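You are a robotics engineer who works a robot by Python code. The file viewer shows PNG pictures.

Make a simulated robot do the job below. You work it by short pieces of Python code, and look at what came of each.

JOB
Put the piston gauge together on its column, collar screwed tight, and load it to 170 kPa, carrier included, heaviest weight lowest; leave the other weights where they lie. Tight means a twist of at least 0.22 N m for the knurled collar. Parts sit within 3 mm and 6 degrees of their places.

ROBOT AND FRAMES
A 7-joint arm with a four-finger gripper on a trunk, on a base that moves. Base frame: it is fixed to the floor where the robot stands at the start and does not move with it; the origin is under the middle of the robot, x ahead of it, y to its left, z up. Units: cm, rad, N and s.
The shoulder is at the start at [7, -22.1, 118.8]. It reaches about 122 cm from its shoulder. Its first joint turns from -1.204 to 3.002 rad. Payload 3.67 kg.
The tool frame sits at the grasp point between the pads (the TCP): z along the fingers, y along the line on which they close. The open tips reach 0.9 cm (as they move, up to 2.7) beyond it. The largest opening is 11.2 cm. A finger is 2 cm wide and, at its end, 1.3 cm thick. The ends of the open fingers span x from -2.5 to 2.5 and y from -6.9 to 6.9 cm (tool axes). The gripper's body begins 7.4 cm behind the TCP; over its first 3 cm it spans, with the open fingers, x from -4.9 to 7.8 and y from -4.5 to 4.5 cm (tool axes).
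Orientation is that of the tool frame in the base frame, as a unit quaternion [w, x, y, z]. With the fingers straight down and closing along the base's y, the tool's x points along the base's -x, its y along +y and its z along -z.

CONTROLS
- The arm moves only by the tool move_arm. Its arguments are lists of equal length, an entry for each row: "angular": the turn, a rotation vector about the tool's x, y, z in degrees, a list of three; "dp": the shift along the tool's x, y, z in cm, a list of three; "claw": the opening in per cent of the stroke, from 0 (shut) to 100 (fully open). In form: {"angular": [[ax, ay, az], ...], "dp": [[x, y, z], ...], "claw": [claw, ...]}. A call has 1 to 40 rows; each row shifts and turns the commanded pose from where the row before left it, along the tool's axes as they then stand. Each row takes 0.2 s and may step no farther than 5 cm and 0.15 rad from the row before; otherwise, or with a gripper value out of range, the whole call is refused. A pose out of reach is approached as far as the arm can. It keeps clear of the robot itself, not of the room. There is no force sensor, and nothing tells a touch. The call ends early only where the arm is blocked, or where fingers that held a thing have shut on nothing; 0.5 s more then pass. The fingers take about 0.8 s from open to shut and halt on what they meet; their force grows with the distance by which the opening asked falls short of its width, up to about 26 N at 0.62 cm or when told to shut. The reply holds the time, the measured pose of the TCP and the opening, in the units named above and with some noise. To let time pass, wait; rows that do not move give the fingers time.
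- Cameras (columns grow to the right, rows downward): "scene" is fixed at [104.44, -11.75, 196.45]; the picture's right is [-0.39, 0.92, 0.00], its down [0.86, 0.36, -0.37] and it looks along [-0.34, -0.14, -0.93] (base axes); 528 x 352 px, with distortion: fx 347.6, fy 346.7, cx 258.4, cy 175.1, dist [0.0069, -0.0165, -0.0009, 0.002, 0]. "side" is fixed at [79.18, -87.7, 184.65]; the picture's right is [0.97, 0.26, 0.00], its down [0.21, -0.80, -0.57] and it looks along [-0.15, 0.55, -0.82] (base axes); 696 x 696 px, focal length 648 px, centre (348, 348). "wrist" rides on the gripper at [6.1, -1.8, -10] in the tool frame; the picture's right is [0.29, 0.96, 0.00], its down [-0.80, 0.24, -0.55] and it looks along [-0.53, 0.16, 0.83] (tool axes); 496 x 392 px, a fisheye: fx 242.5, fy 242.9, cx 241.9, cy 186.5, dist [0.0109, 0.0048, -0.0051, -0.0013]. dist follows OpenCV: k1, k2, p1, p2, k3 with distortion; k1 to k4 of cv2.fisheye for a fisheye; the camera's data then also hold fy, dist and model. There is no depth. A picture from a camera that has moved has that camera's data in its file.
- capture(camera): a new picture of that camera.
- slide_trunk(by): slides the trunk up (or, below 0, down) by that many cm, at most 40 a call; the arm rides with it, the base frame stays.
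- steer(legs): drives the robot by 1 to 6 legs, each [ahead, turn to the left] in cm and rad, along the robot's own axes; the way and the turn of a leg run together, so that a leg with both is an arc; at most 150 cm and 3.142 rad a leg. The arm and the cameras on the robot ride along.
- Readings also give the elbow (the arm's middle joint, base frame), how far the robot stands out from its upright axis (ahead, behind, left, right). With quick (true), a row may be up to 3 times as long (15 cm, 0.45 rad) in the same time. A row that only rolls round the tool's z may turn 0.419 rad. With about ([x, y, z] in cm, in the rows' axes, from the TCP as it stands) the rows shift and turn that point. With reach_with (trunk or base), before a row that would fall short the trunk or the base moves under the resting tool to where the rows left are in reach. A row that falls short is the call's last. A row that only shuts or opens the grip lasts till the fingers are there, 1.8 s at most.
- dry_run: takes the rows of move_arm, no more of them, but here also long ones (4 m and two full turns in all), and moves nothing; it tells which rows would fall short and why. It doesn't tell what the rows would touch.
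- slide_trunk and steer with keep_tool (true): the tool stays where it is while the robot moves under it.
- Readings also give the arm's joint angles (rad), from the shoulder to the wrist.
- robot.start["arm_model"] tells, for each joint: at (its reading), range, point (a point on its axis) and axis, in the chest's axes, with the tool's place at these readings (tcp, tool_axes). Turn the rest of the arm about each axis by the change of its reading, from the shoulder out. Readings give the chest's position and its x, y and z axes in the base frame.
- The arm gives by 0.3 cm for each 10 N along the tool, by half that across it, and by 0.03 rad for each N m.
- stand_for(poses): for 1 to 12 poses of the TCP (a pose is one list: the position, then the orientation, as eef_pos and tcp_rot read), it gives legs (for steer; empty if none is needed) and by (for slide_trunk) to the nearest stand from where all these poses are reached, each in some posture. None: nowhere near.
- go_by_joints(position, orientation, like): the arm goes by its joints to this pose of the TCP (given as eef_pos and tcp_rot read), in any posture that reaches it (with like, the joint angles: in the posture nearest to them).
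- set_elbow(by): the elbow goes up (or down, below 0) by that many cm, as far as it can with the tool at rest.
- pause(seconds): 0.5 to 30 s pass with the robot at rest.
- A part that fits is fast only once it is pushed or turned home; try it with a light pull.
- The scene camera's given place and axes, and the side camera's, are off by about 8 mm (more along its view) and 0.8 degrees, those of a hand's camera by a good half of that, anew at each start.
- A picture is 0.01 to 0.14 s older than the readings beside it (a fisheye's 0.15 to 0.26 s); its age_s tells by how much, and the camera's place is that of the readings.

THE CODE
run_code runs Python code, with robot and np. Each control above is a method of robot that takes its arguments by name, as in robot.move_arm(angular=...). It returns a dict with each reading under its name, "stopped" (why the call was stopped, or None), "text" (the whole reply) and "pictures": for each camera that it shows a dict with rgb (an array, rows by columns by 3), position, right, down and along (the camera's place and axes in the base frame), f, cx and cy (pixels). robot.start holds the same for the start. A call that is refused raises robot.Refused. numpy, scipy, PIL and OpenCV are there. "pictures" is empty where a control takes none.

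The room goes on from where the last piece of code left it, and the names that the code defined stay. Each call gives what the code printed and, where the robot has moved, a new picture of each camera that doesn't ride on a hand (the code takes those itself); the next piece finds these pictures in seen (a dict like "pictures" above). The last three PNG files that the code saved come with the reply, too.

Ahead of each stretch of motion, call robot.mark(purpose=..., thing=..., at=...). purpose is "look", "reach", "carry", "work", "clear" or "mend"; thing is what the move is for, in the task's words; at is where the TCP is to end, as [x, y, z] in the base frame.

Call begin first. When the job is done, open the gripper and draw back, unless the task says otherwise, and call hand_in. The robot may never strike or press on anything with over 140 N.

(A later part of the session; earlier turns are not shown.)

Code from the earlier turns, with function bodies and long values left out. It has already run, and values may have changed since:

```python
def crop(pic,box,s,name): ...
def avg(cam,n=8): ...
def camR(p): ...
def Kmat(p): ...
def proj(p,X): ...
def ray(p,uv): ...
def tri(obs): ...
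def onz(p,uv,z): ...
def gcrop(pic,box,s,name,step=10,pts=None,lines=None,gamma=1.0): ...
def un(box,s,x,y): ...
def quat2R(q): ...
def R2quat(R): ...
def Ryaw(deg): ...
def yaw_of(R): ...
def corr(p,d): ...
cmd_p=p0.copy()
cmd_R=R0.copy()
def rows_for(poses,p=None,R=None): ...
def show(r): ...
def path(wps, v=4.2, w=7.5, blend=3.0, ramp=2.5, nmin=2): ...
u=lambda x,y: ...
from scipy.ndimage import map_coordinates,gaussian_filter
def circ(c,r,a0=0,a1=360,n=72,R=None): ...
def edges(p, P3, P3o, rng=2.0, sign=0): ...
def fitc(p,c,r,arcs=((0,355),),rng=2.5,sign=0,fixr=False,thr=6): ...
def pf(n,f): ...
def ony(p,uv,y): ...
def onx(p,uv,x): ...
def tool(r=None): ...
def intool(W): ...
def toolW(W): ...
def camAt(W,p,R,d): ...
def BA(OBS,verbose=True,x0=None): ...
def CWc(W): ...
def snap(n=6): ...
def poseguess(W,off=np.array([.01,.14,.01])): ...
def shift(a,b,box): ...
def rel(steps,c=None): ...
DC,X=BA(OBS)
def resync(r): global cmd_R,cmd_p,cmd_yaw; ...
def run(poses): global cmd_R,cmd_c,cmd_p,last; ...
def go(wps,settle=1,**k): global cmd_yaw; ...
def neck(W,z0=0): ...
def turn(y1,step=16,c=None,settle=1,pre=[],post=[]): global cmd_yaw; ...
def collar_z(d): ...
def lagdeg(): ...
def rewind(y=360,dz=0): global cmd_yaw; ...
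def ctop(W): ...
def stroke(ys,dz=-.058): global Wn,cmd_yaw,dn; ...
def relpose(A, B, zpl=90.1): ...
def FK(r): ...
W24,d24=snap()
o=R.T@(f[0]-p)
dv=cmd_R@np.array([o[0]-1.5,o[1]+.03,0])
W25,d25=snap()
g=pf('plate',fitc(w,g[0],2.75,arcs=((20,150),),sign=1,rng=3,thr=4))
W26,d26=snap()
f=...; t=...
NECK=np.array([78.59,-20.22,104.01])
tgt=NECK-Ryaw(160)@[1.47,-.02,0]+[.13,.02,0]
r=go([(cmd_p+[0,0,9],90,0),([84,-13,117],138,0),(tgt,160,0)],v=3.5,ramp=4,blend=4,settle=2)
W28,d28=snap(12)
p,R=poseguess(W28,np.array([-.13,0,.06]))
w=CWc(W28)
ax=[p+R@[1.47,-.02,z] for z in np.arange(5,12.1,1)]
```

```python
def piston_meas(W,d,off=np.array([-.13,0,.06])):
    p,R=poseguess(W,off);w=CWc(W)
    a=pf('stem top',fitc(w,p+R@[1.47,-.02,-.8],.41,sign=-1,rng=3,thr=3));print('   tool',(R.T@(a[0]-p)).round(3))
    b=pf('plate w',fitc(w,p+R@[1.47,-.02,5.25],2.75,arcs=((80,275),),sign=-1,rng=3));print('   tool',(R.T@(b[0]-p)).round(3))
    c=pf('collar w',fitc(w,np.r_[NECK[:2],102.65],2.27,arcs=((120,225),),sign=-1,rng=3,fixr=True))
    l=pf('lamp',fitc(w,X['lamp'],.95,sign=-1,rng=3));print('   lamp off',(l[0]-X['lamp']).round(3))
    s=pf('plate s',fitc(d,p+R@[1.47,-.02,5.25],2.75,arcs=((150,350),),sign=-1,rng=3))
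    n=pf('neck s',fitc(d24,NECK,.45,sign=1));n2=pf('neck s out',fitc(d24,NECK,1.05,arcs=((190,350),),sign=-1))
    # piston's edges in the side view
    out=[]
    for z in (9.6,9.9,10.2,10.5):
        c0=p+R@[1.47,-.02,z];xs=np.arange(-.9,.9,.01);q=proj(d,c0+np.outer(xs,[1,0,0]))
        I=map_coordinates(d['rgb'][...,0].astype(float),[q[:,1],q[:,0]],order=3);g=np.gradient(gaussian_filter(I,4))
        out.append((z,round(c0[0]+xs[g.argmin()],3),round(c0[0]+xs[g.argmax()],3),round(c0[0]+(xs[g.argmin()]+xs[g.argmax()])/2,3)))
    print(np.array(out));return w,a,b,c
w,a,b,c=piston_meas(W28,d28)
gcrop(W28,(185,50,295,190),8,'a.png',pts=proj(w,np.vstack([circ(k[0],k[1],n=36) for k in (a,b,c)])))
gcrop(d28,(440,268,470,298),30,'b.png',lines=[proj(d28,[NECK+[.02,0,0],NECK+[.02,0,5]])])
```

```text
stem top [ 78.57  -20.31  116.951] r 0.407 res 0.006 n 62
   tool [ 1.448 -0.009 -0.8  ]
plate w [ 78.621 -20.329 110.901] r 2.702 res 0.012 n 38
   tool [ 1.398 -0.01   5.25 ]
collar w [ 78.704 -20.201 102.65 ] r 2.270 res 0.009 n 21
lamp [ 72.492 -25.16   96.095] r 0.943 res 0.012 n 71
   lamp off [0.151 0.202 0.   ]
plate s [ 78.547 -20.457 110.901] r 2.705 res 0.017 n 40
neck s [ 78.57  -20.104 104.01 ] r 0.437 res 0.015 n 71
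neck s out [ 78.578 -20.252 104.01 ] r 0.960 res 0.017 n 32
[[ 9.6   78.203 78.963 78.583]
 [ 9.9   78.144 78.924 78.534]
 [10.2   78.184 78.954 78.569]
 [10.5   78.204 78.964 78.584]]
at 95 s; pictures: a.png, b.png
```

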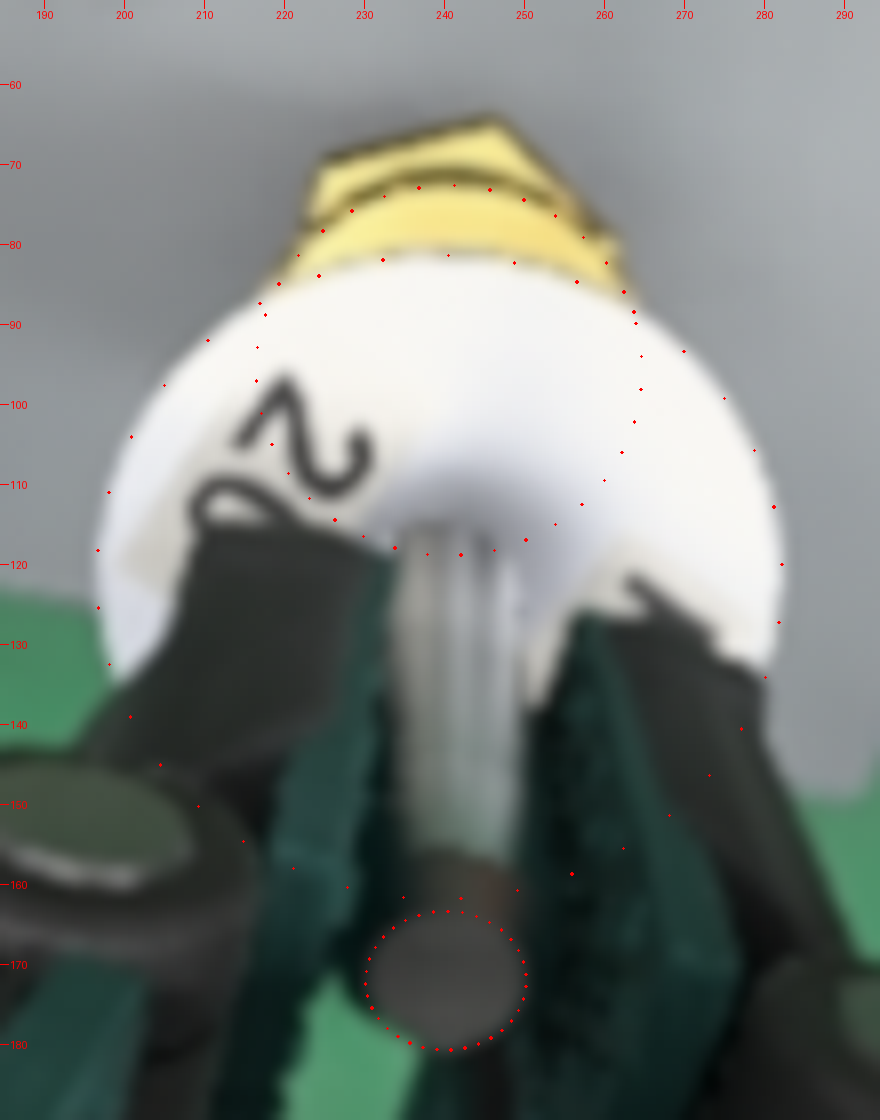

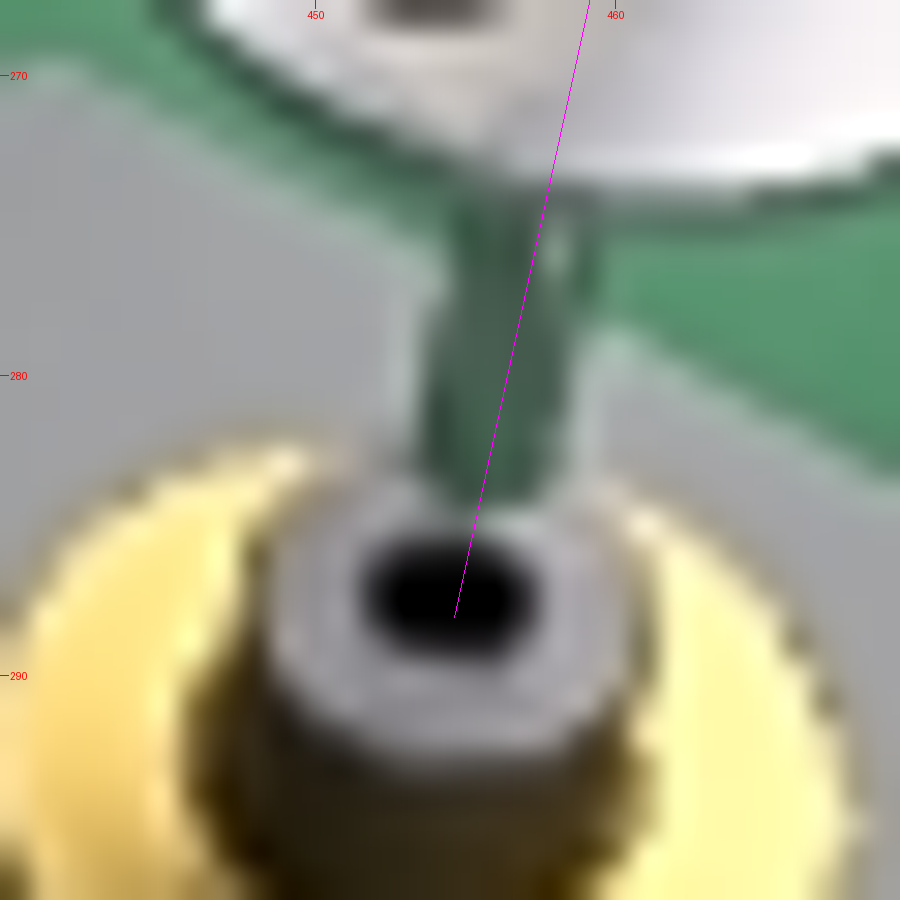

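```python
r=rel([(0,.1,-.35),(0,.07,-.45),(0,0,-.25),(0,0,0),(0,0,0)])
W29,d29=snap(12)
w,a,b,c=piston_meas(W29,d29)
gcrop(W29,(185,50,295,190),8,'a.png',pts=proj(w,np.vstack([circ(k[0],k[1],n=36) for k in (a,b,c)]+[[X['hxA'],X['hxB'],X['hxC']]])))
gcrop(d29,(440,268,470,298),30,'b.png',lines=[proj(d28,[NECK+[-.015,0,0],NECK+[-.015,0,5]])])
```

```text
t 95.9 pos [79.99, -20.55, 115.08] cmd [ 80.11 -20.51 114.95] yaw 159.96 roterr [ 0.07 -0.25 -0.04] w 1.2 stop None
   q [2.543, 0.223, 0.276, 1.592, -0.393, -1.035, 0.67] chest [0.16, -0.11, 118.72] elbow [38.44, -32.83, 158.8]
stem top [ 78.584 -20.099 115.897] r 0.410 res 0.008 n 62
   tool [ 1.448 -0.013 -0.8  ]
plate w [ 78.639 -20.111 109.847] r 2.702 res 0.012 n 39
   tool [ 1.398 -0.008  5.25 ]
collar w [ 78.654 -20.253 102.65 ] r 2.270 res 0.009 n 20
lamp [ 72.441 -25.219  96.095] r 0.943 res 0.000 n 71
   lamp off [0.099 0.143 0.   ]
plate s [ 78.574 -20.217 109.847] r 2.697 res 0.017 n 40
neck s [ 78.57  -20.104 104.01 ] r 0.437 res 0.015 n 71
neck s out [ 78.578 -20.252 104.01 ] r 0.960 res 0.017 n 32
[[ 9.6   78.201 78.981 78.591]
 [ 9.9   78.221 79.011 78.616]
 [10.2   78.232 78.982 78.607]
 [10.5   78.192 78.962 78.577]]
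at 96 s; pictures: scene, side, a.png, b.png
```

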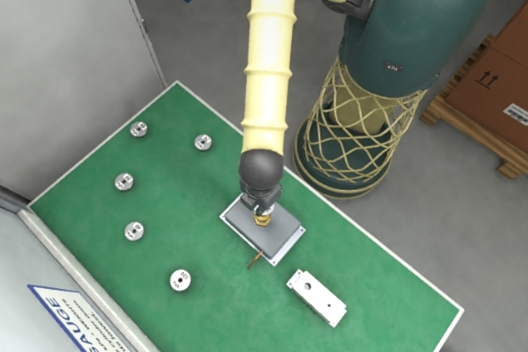

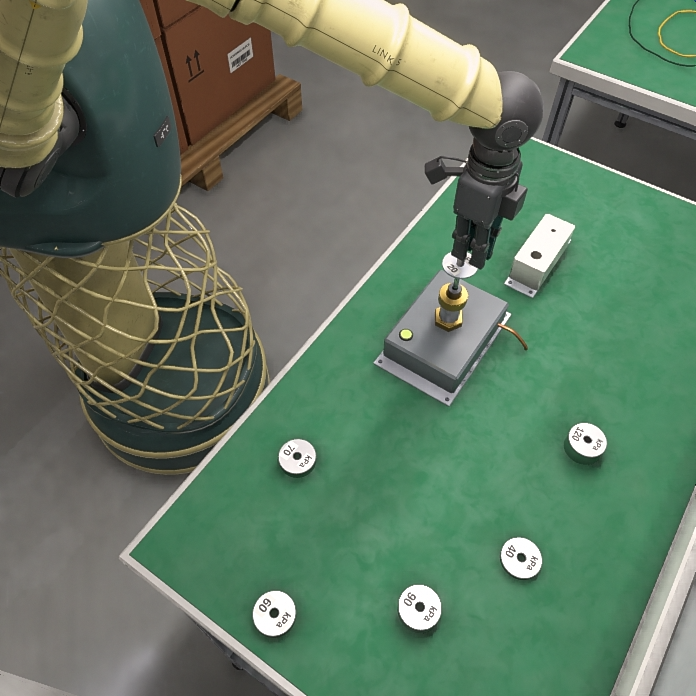

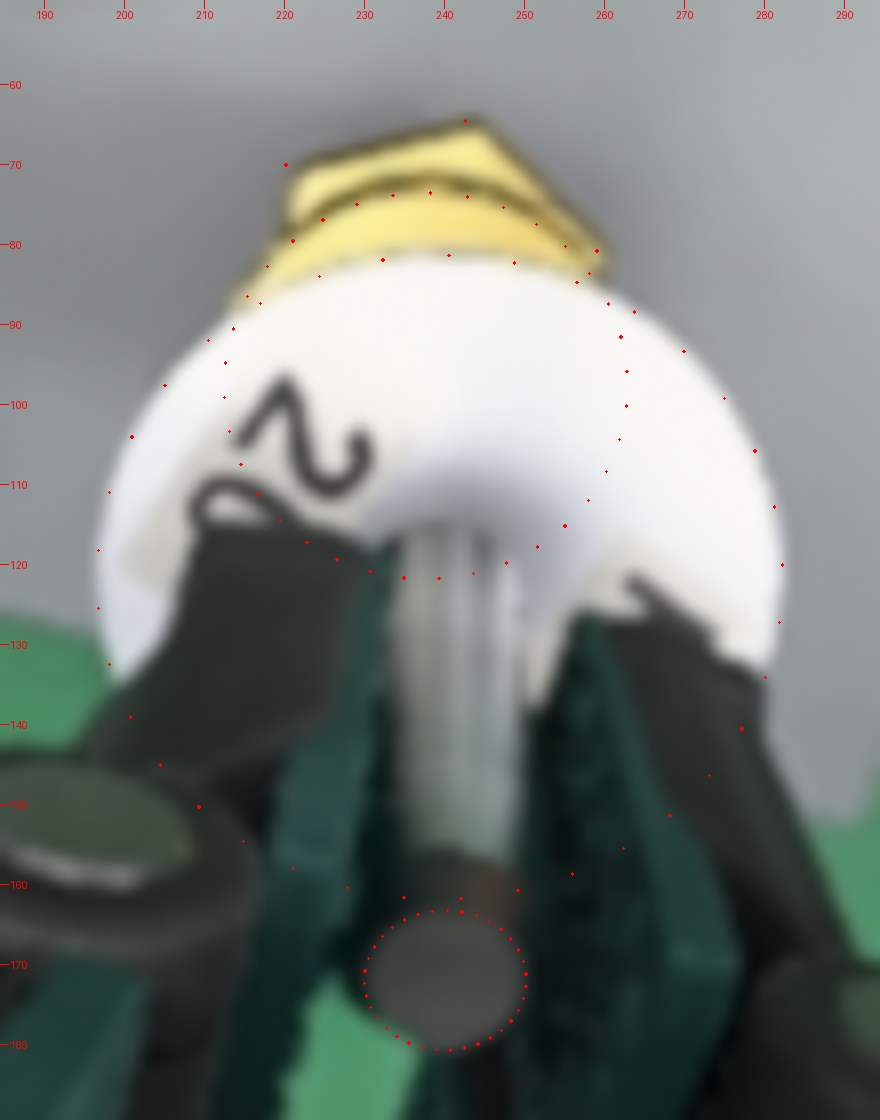

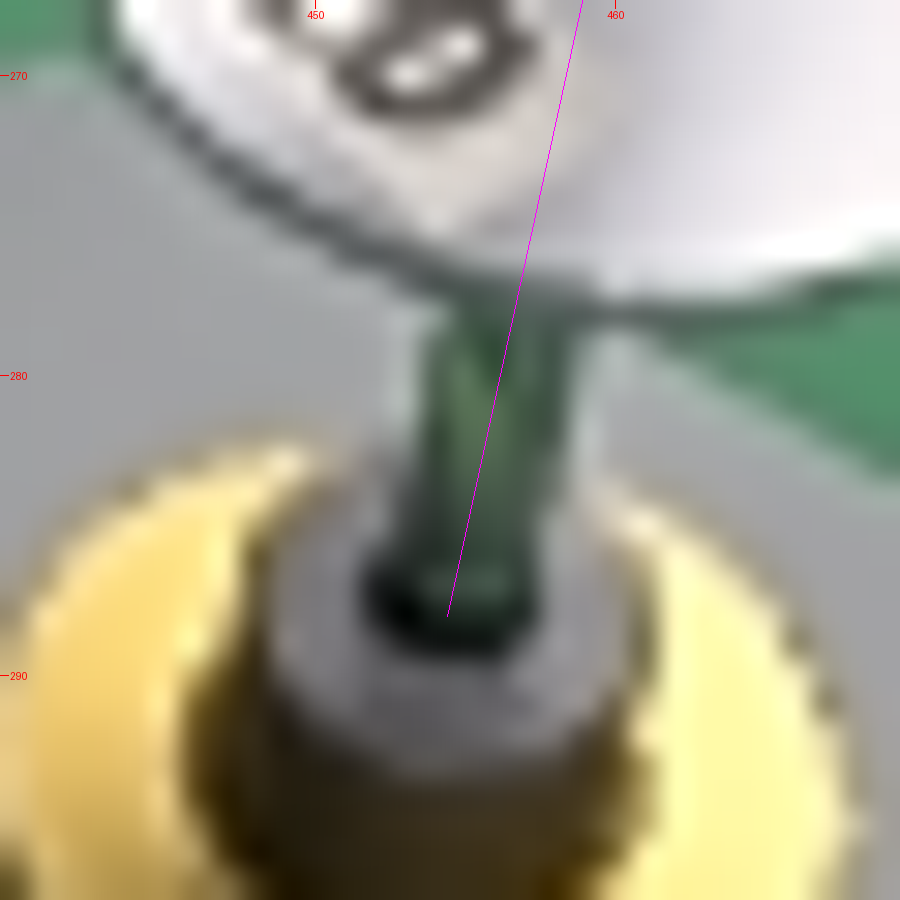

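```python
r=rel([(-.02,-.08,-.08),(0,0,-.2),(0,0,-.25),(0,0,-.35),(0,0,0)])
W30,d30=snap(8)
w,a,b,c=piston_meas(W30,d30)
gcrop(W30,(185,50,295,190),8,'a.png',pts=proj(w,np.vstack([circ(k[0],k[1],n=36) for k in (a,b,c)]+[[X['hxA'],X['hxB'],X['hxC']]])))
gcrop(d30,(440,268,470,298),30,'b.png',lines=[proj(d28,[NECK+[-.015,0,0],NECK+[-.015,0,5]])])
```

```text
t 97.1 pos [80.01, -20.6, 114.28] cmd [ 80.09 -20.59 114.07] yaw 159.96 roterr [ 0.07 -0.25 -0.04] w 1.2 stop None
   q [2.534, 0.229, 0.279, 1.599, -0.405, -1.023, 0.679] chest [0.16, -0.1, 118.65] elbow [39.02, -32.75, 158.43]
stem top [ 78.607 -20.098 114.964] r 0.411 res 0.005 n 60
   tool [ 1.44  -0.012 -0.8  ]
plate w [ 78.646 -20.109 108.914] r 2.700 res 0.011 n 39
   tool [ 1.408 -0.008  5.25 ]
collar w [ 78.693 -20.167 102.65 ] r 2.270 res 0.017 n 21
lamp [ 72.492 -25.107  96.095] r 0.941 res 0.000 n 71
   lamp off [0.151 0.255 0.   ]
plate s [ 78.552 -20.206 108.914] r 2.706 res 0.013 n 40
neck s [ 78.57  -20.104 104.01 ] r 0.437 res 0.015 n 71
neck s out [ 78.578 -20.252 104.01 ] r 0.960 res 0.017 n 32
[[ 9.6   78.16  78.96  78.56 ]
 [ 9.9   78.071 79.011 78.541]
 [10.2   78.071 79.041 78.556]
 [10.5   78.142 78.962 78.552]]
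at 97 s; pictures: scene, side, a.png, b.png
```

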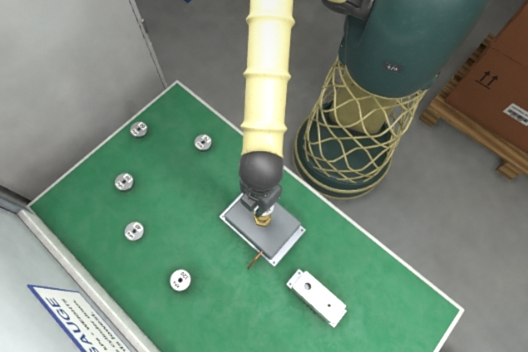

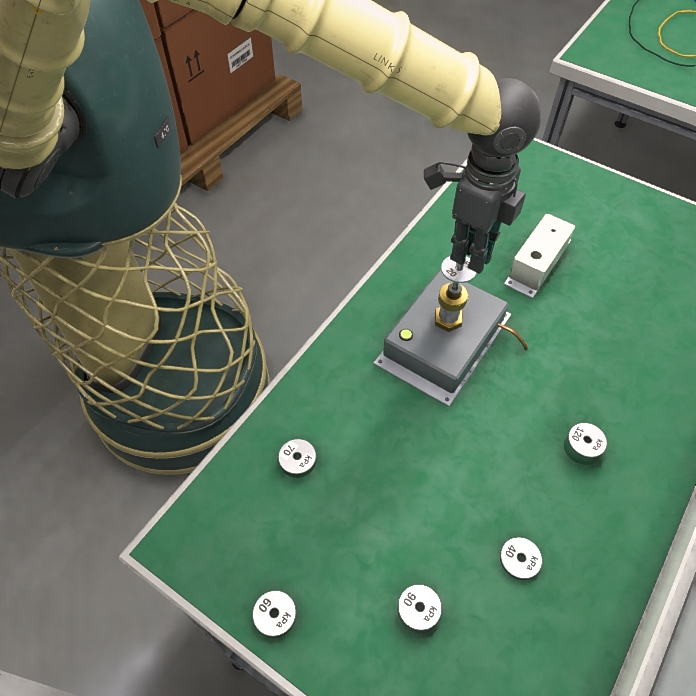

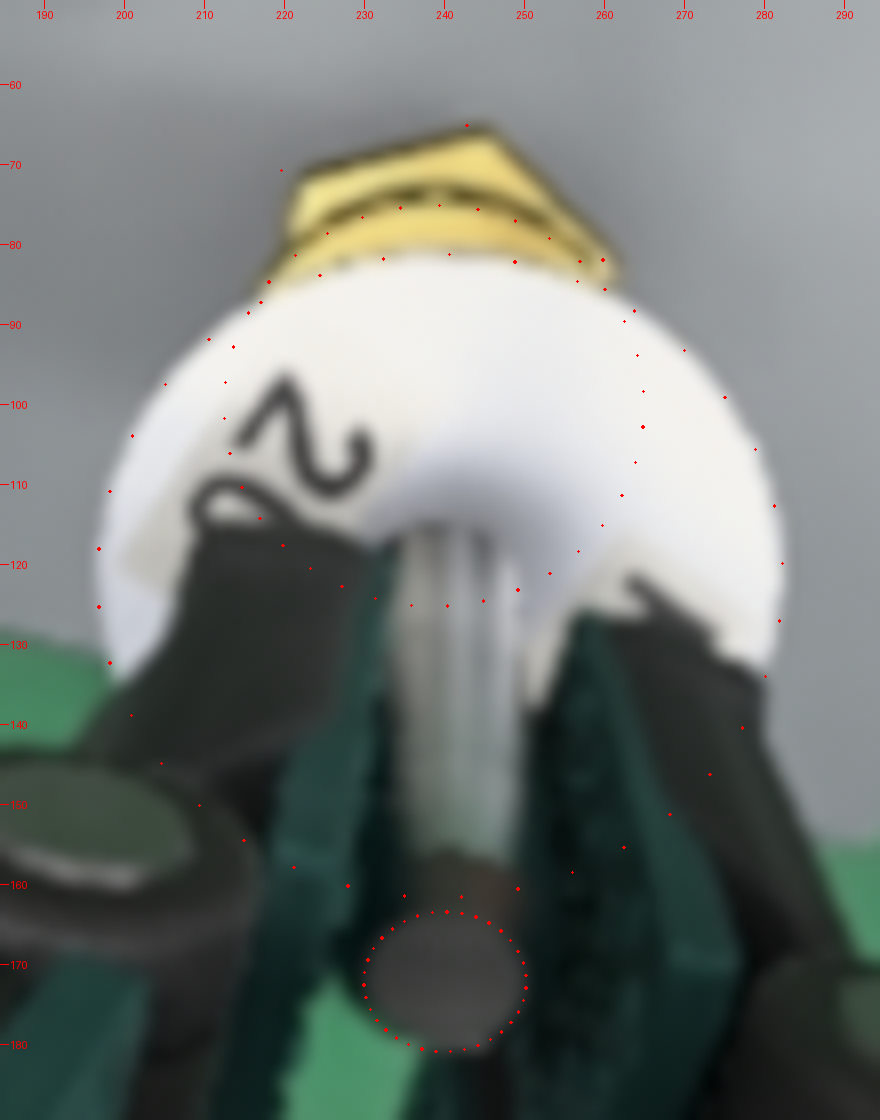

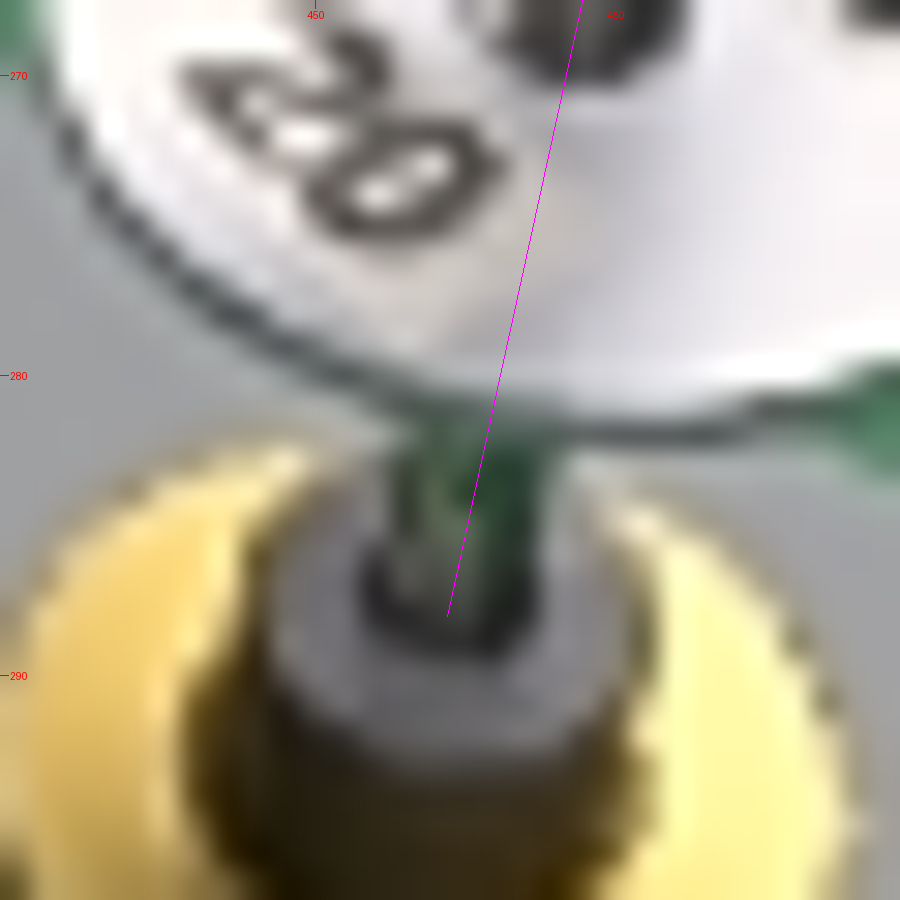

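```python
r=rel([(0,-.02,-.4),(0,0,-.7),(0,0,-.7),(0,0,-.7),(0,0,-.4)])
if r['eef_pos'][2]-cmd_p[2]<.36 and not r['stopped']:
    r=rel([(0,0,-.4),(0,0,-.5),(0,0,-.4),(0,0,-.25),(0,0,-.15),(0,0,0)])
W31,d31=snap(8)
w,a,b,c=piston_meas(W31,d31)
gcrop(W31,(185,50,295,190),8,'a.png',pts=proj(w,np.vstack([circ(k[0],k[1],n=36) for k in (a,b)]+[[X['hxA'],X['hxB'],X['hxC']]])))
gcrop(d31,(425,245,490,335),12,'b.png',gamma=.8)
```

```text
t 98.4 pos [79.88, -20.73, 111.32] cmd [ 80.09 -20.61 111.17] yaw 159.96 roterr [ 0.21 -0.15 -0.04] w 1.2 stop None
   q [2.506, 0.225, 0.267, 1.62, -0.408, -0.972, 0.681] chest [0.17, -0.09, 118.66] elbow [40.1, -32.64, 157.84]
t 99.7 pos [79.93, -20.58, 109.96] cmd [ 80.09 -20.61 109.47] yaw 159.96 roterr [ 0.09 -0.13 -0.04] w 1.2 stop None
   q [2.491, 0.22, 0.264, 1.623, -0.41, -0.953, 0.681] chest [0.12, -0.08, 118.68] elbow [40.43, -32.61, 157.02]
stem top [ 78.617 -20.181 110.491] r 0.408 res 0.005 n 61
   tool [ 1.433 -0.015 -0.8  ]
plate w [ 78.615 -20.174 104.441] r 2.692 res 0.007 n 38
   tool [ 1.437 -0.005  5.25 ]
collar w [ 78.47  -20.209 102.65 ] r 2.270 res 0.007 n 12
lamp [ 72.457 -25.182  96.095] r 0.933 res 0.000 n 71
   lamp off [0.115 0.18  0.   ]
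plate s [ 78.533 -20.147 104.441] r 2.688 res 0.019 n 40
neck s [ 78.57  -20.104 104.01 ] r 0.437 res 0.015 n 71
neck s out [ 78.578 -20.252 104.01 ] r 0.960 res 0.017 n 32
[[ 9.6   77.777 79.287 78.532]
 [ 9.9   78.977 77.827 78.402]
 [10.2   78.507 78.737 78.622]
 [10.5   79.057 78.687 78.872]]
at 100 s; pictures: scene, side, a.png, b.png
```

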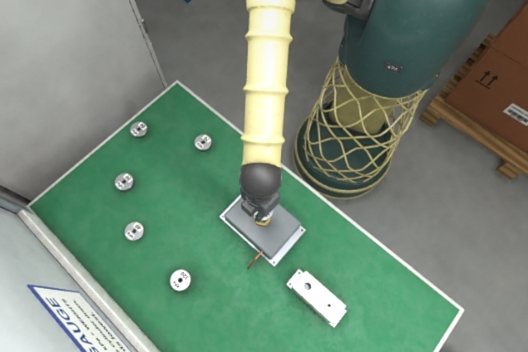

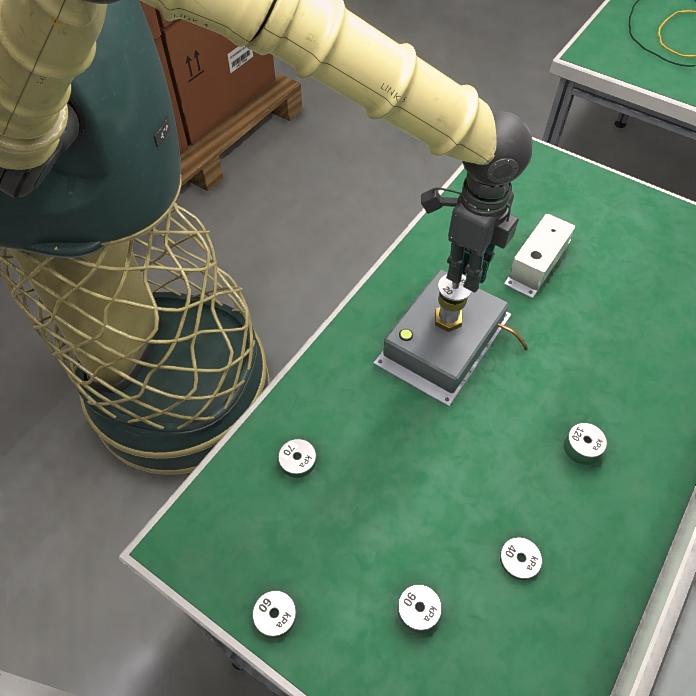

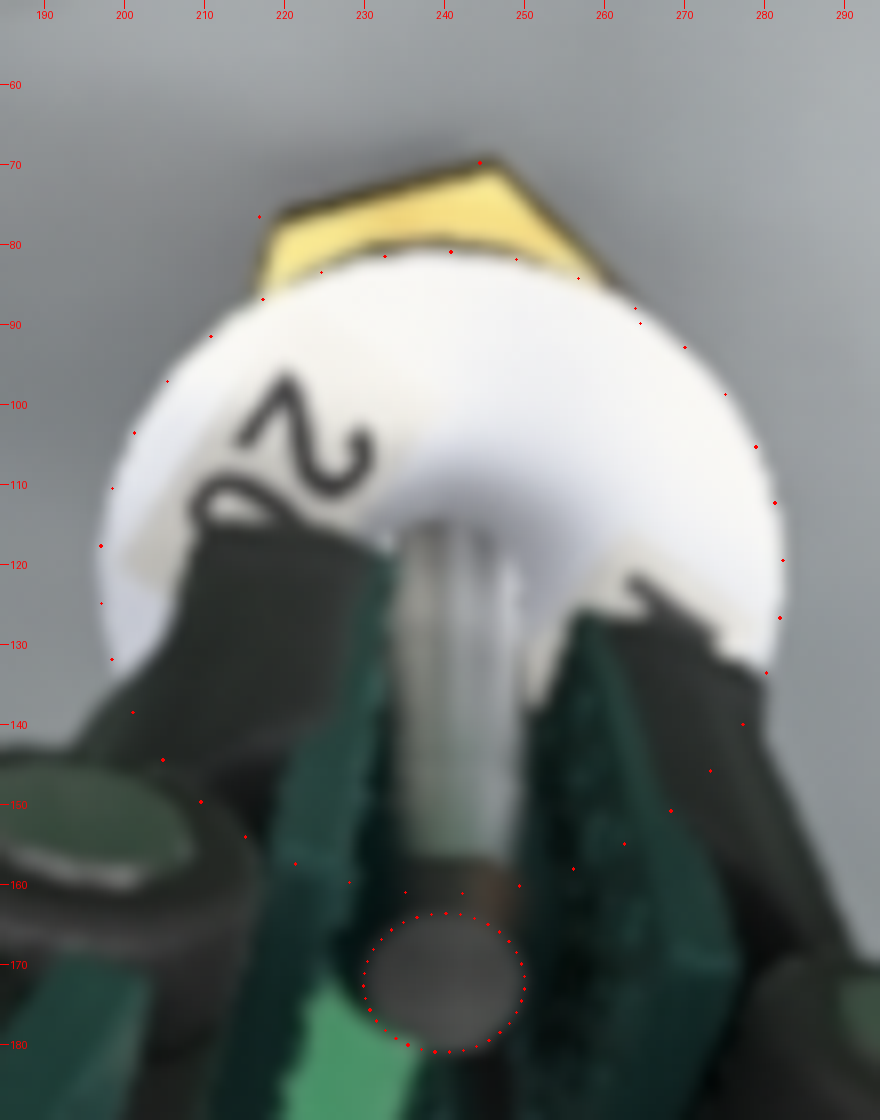

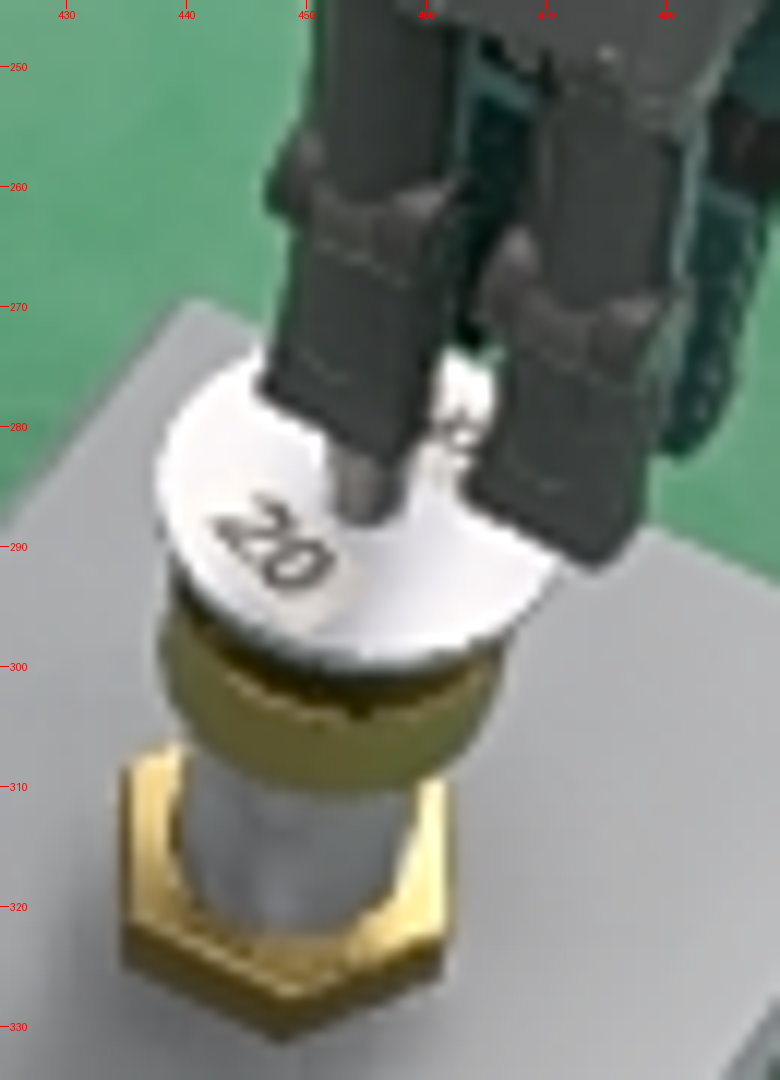

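```python
robot.mark(purpose='clear',thing='piston with carrier',at=[79.95,-20.7,114.5])
r=rel([(0,0,0,30)])
robot.mark(purpose='reach',thing='90 kPa weight',at=[83.41,-66.0,92.8])
r=go([(cmd_p+[0,0,7],160,40),([81,-33,114],160,55),([83.3,-63,102],160,72),([83.41,-66.0,96.5],160,72)],blend=3,settle=2)
W32,d32=snap();S32=avg('scene');p,R=poseguess(W32,np.array([0,0,.13]));w=CWc(W32)
gcrop(W32,(0,0,496,392),3,'a.png',step=20,pts=proj(w,list(X.values())))
f=pf('90 out',fitc(w,X['w90'],2.9,rng=5));print(R.T@(f[0]-p));g=pf('90 in',fitc(w,f[0],.66,sign=1));print(R.T@(g[0]-p))
PL=pf('plate s',fitc(d32,np.r_[NECK[:2],104.45],2.7,arcs=((110,410),),sign=-1,rng=3))
ST=pf('stem top s',fitc(d32,np.r_[NECK[:2],110.5],.45,sign=-1,rng=3))
gcrop(d32,(425,245,490,335),12,'b.png',gamma=.8,pts=proj(d32,np.vstack([circ(PL[0],PL[1],n=24),circ(ST[0],ST[1],n=9)])))
```

```text
t 100.5 pos [79.93, -20.64, 109.61] cmd [ 80.09 -20.61 109.47] yaw 159.96 roterr [ 0.09 -0.13 -0.04] w 3.3 stop None
   q [2.491, 0.22, 0.262, 1.627, -0.41, -0.948, 0.682] chest [0.15, -0.1, 118.66] elbow [40.43, -32.61, 157.02]
t 104.8 pos [83.51, -65.98, 96.65] cmd [ 83.41 -66.    96.5 ] yaw 159.96 roterr [ 0.09 -0.13 -0.04] w 8.03 stop None
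   q [2.211, 0.689, 0.112, 1.145, -0.565, -1.052, 0.133] chest [0.06, -0.07, 118.81] elbow [41.44, -55.1, 140.27]
90 out [ 83.473 -65.94   92.111] r 2.883 res 0.016 n 71
[0.00451449 0.06949135 4.46710722]
90 in [ 83.457 -65.887  92.111] r 0.637 res 0.014 n 69
[0.03814692 0.1140875  4.46713917]
plate s [ 78.573 -20.114 104.45 ] r 2.735 res 0.028 n 60
stem top s [ 78.545 -20.05  110.5  ] r 0.436 res 0.018 n 71
at 105 s; pictures: scene, side, a.png, b.png
```

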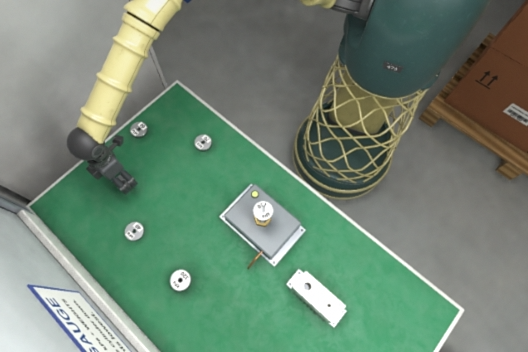

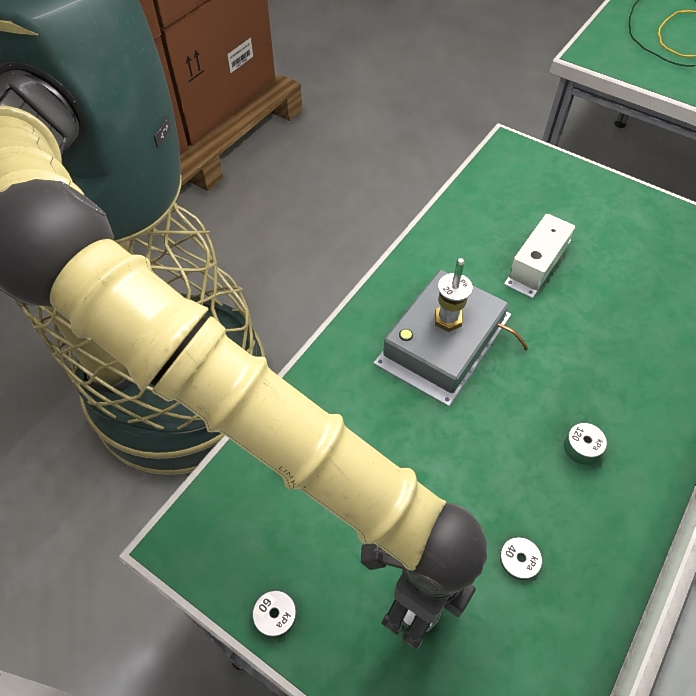

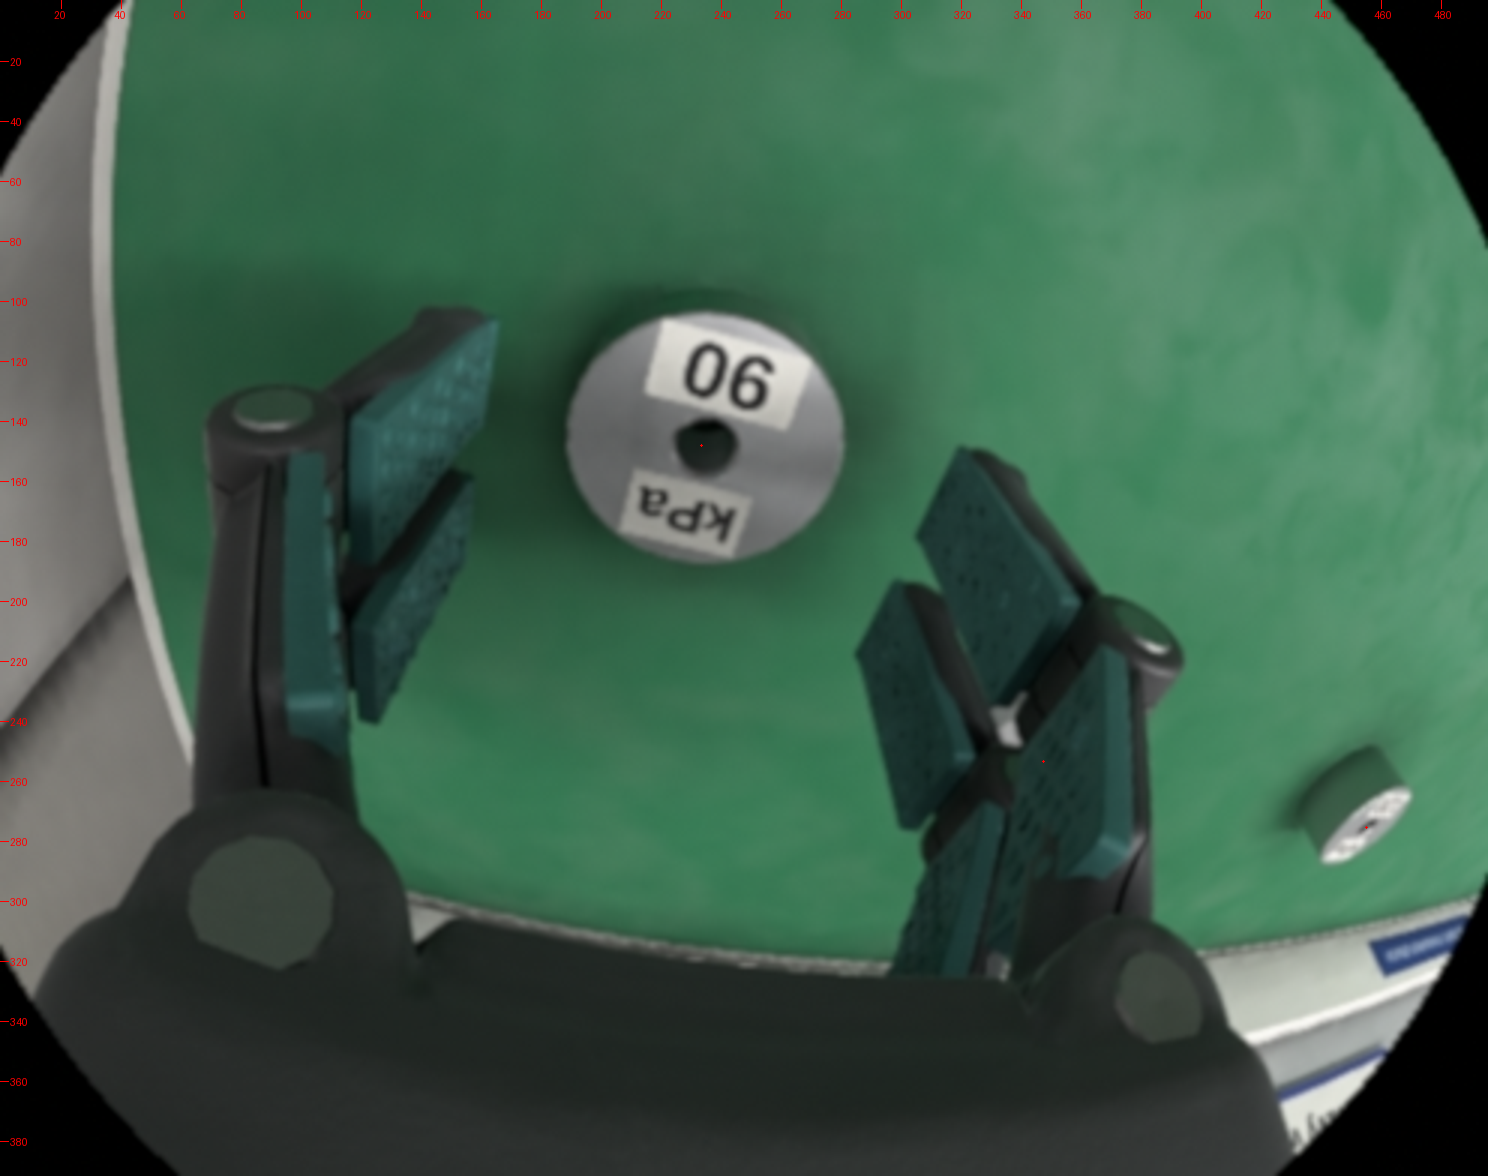

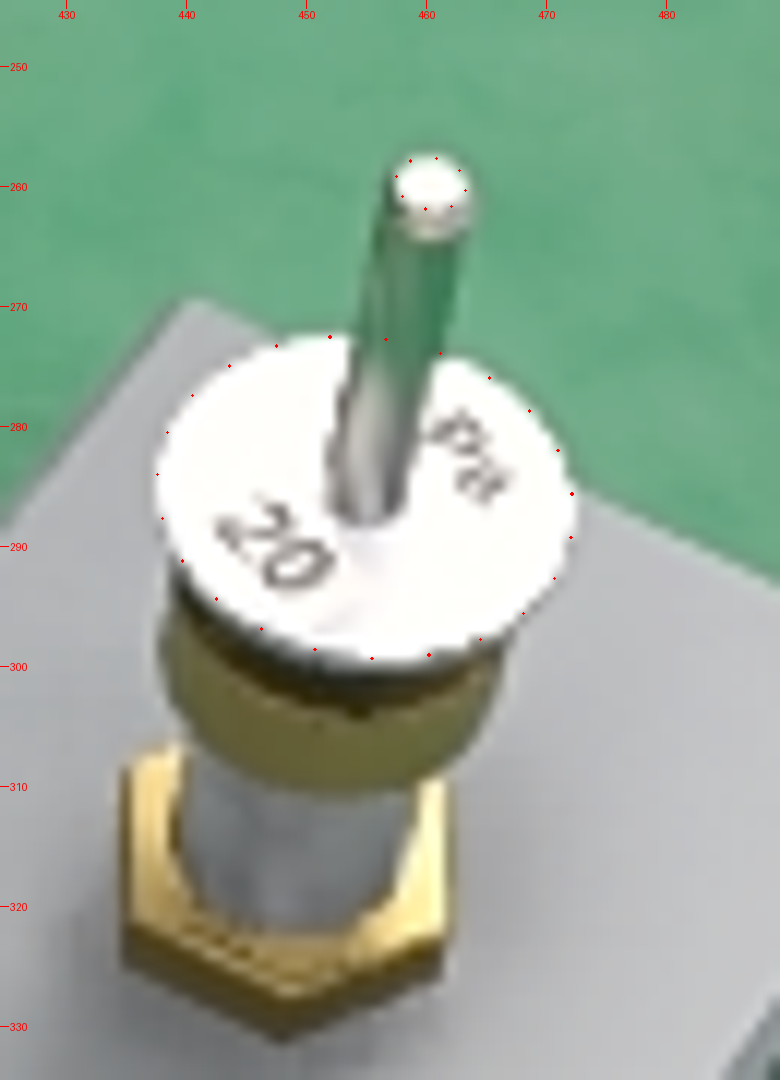

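```python
def pick(center,z,yaw):
    q=cmd_p+np.r_[(center-p)[:2],0]+cmd_R@[0,.02,0];q[2]=z
    ps=path([(q,yaw,61)],v=1.8);ps+=[(q,ps[-1][1],57),(q,ps[-1][1],0),(q,ps[-1][1],0),(q,ps[-1][1],0)]
    return run(ps)
r=pick(f[0],92.72,160)
W33,d33=snap();zw=.75
a=pf('in tool',fitc(intool(W33),[0,0,zw],2.88,arcs=((-70,45),(130,215)),rng=5));pf('hole',fitc(intool(W33),a[0],.66,sign=1))
robot.mark(purpose='carry',thing='90 kPa weight',at=[78.56,-20.2,107.3])
r=rel([(0,0,.3),(0,0,.5),(0,0,.6),(0,0,.4)])
W34,d34=snap()
a=pf('in tool',fitc(intool(W34),[0,0,zw],2.88,arcs=((-70,45),(130,215)),rng=5));pf('hole',fitc(intool(W34),a[0],.66,sign=1))
gcrop(W33,(140,80,330,250),5,'a.png',gamma=.7);gcrop(W34,(140,80,330,250),5,'b.png',gamma=.7)
```

```text
t 107.4 pos [83.47, -66.07, 92.88] cmd [ 83.43 -65.91  92.72] yaw 159.96 roterr [-0.02 -0.11 -0.04] w 5.59 stop None
   q [2.162, 0.689, 0.113, 1.145, -0.559, -1.002, 0.131] chest [0.07, -0.08, 118.81] elbow [42.77, -54.66, 138.24]
in tool [-0.076  0.011  0.75 ] r 2.881 res 0.013 n 40
hole [0.018 0.    0.75 ] r 0.629 res 0.009 n 63
t 109.0 pos [83.47, -65.9, 94.6] cmd [ 83.43 -65.91  94.52] yaw 159.96 roterr [-0.15 -0.21 -0.04] w 5.59 stop None
   q [2.19, 0.682, 0.103, 1.152, -0.559, -1.016, 0.134] chest [0.1, -0.1, 118.81] elbow [42.14, -54.64, 138.99]
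in tool [-0.077  0.012  0.75 ] r 2.880 res 0.009 n 40
hole [ 0.017 -0.003  0.75 ] r 0.628 res 0.008 n 62
at 109 s; pictures: scene, side, a.png, b.png
```

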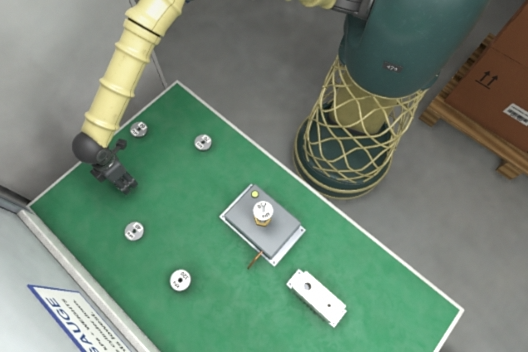

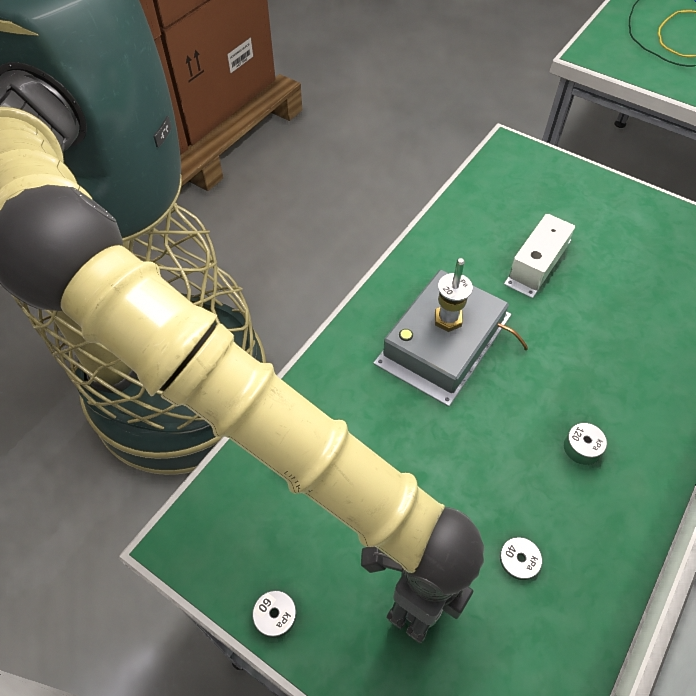

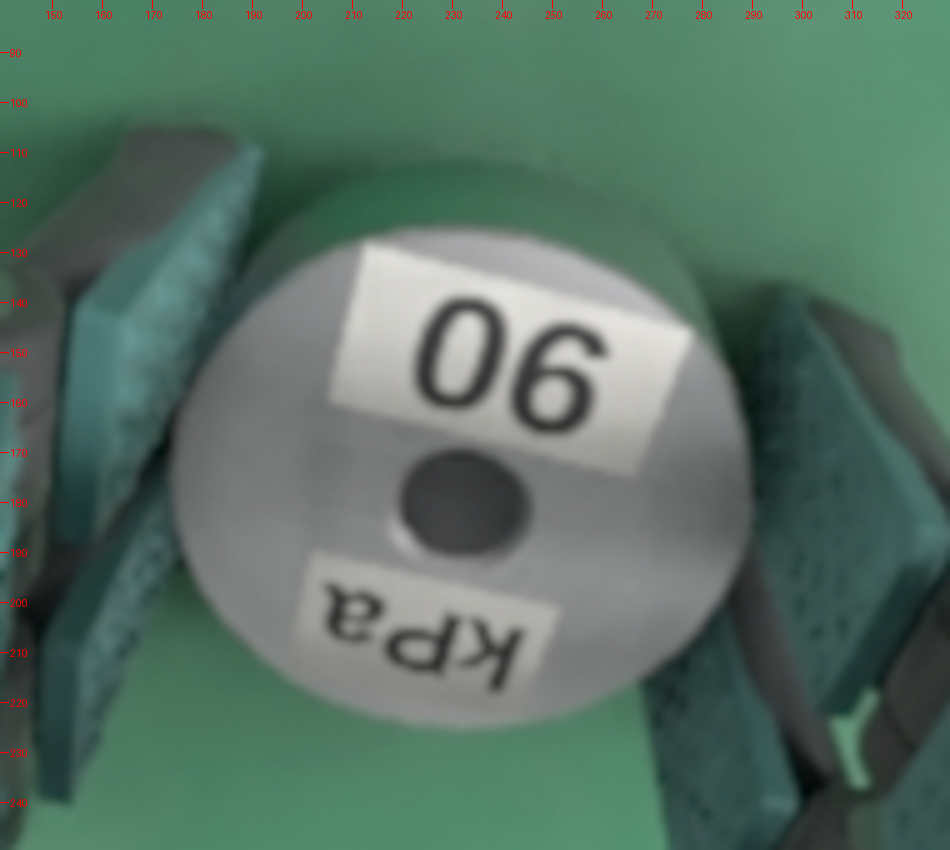

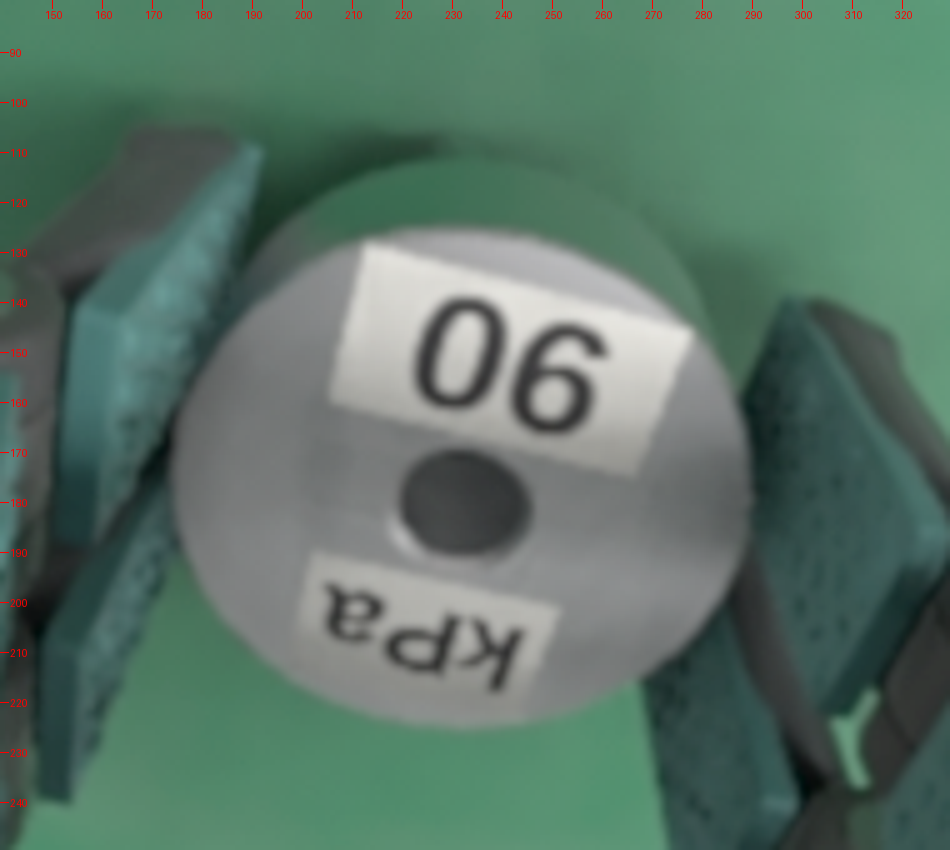

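```python
r=go([(cmd_p+[-.3,2,7],160,0),([79.6,-29,116],160,0),([78.69,-20.12,115.6],160,0),([78.69,-20.12,114.0],160,0)],v=3.5,ramp=4,blend=5,settle=2)
def weight_meas(W,d,zw,th,zlow,rlow):
    p,R=poseguess(W,np.array([-.15,-.05,.1]));w=CWc(W)
    a=pf('weight w',fitc(w,p+R@[-.06,0,zw],2.88,arcs=((115,230),(-55,30)),rng=4));print('   tool',(R.T@(a[0]-p)).round(3))
    b=pf('lower w',fitc(w,np.r_[NECK[:2],zlow],rlow,arcs=((120,232),),rng=4,fixr=True))
    l=pf('lamp',fitc(w,X['lamp'],.95,sign=-1,rng=4));print('   lamp off',(l[0]-X['lamp']).round(3))
    c=p+R@(R.T@(a[0]-p)+[0,0,th]);print('bottom centre',c.round(3),'to lower',(b[0]-c).round(3))
    gcrop(W,(160,60,310,230),6,'a.png',gamma=.8,pts=proj(w,np.vstack([circ(k[0],k[1],n=48) for k in (a,b)]+[[X['hxA'],X['hxB'],X['hxC']]])))
    s=np.r_[78.55,-20.17,c[2]]
    gcrop(d,(425,225,495,315),12,'b.png',gamma=.7,pts=proj(d,np.vstack([circ(s,2.9,170,370,n=30),circ(s+[0,0,th],2.88,n=48)])))
    return a,b,c
W35,d35=snap(8);a,b,c=weight_meas(W35,d35,.75,2.03,104.53,2.7)
```

```text
t 114.2 pos [78.61, -19.96, 114.31] cmd [ 78.69 -20.12 114.  ] yaw 160.08 roterr [-0.02 -0.11  0.08] w 5.59 stop None
   q [2.557, 0.225, 0.279, 1.637, -0.401, -1.007, 0.689] chest [0.13, -0.16, 118.75] elbow [37.82, -32.74, 159.24]
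weight w [ 78.672 -20.136 113.45 ] r 2.876 res 0.008 n 38
   tool [-0.088  0.014  0.75 ]
lower w [ 78.591 -20.295 104.53 ] r 2.700 res 0.016 n 19
lamp [ 72.436 -25.276  96.095] r 0.938 res 0.001 n 71
   lamp off [0.094 0.086 0.   ]
bottom centre [ 78.675 -20.136 111.42 ] to lower [-0.084 -0.159 -6.89 ]
at 114 s; pictures: scene, side, a.png, b.png
```

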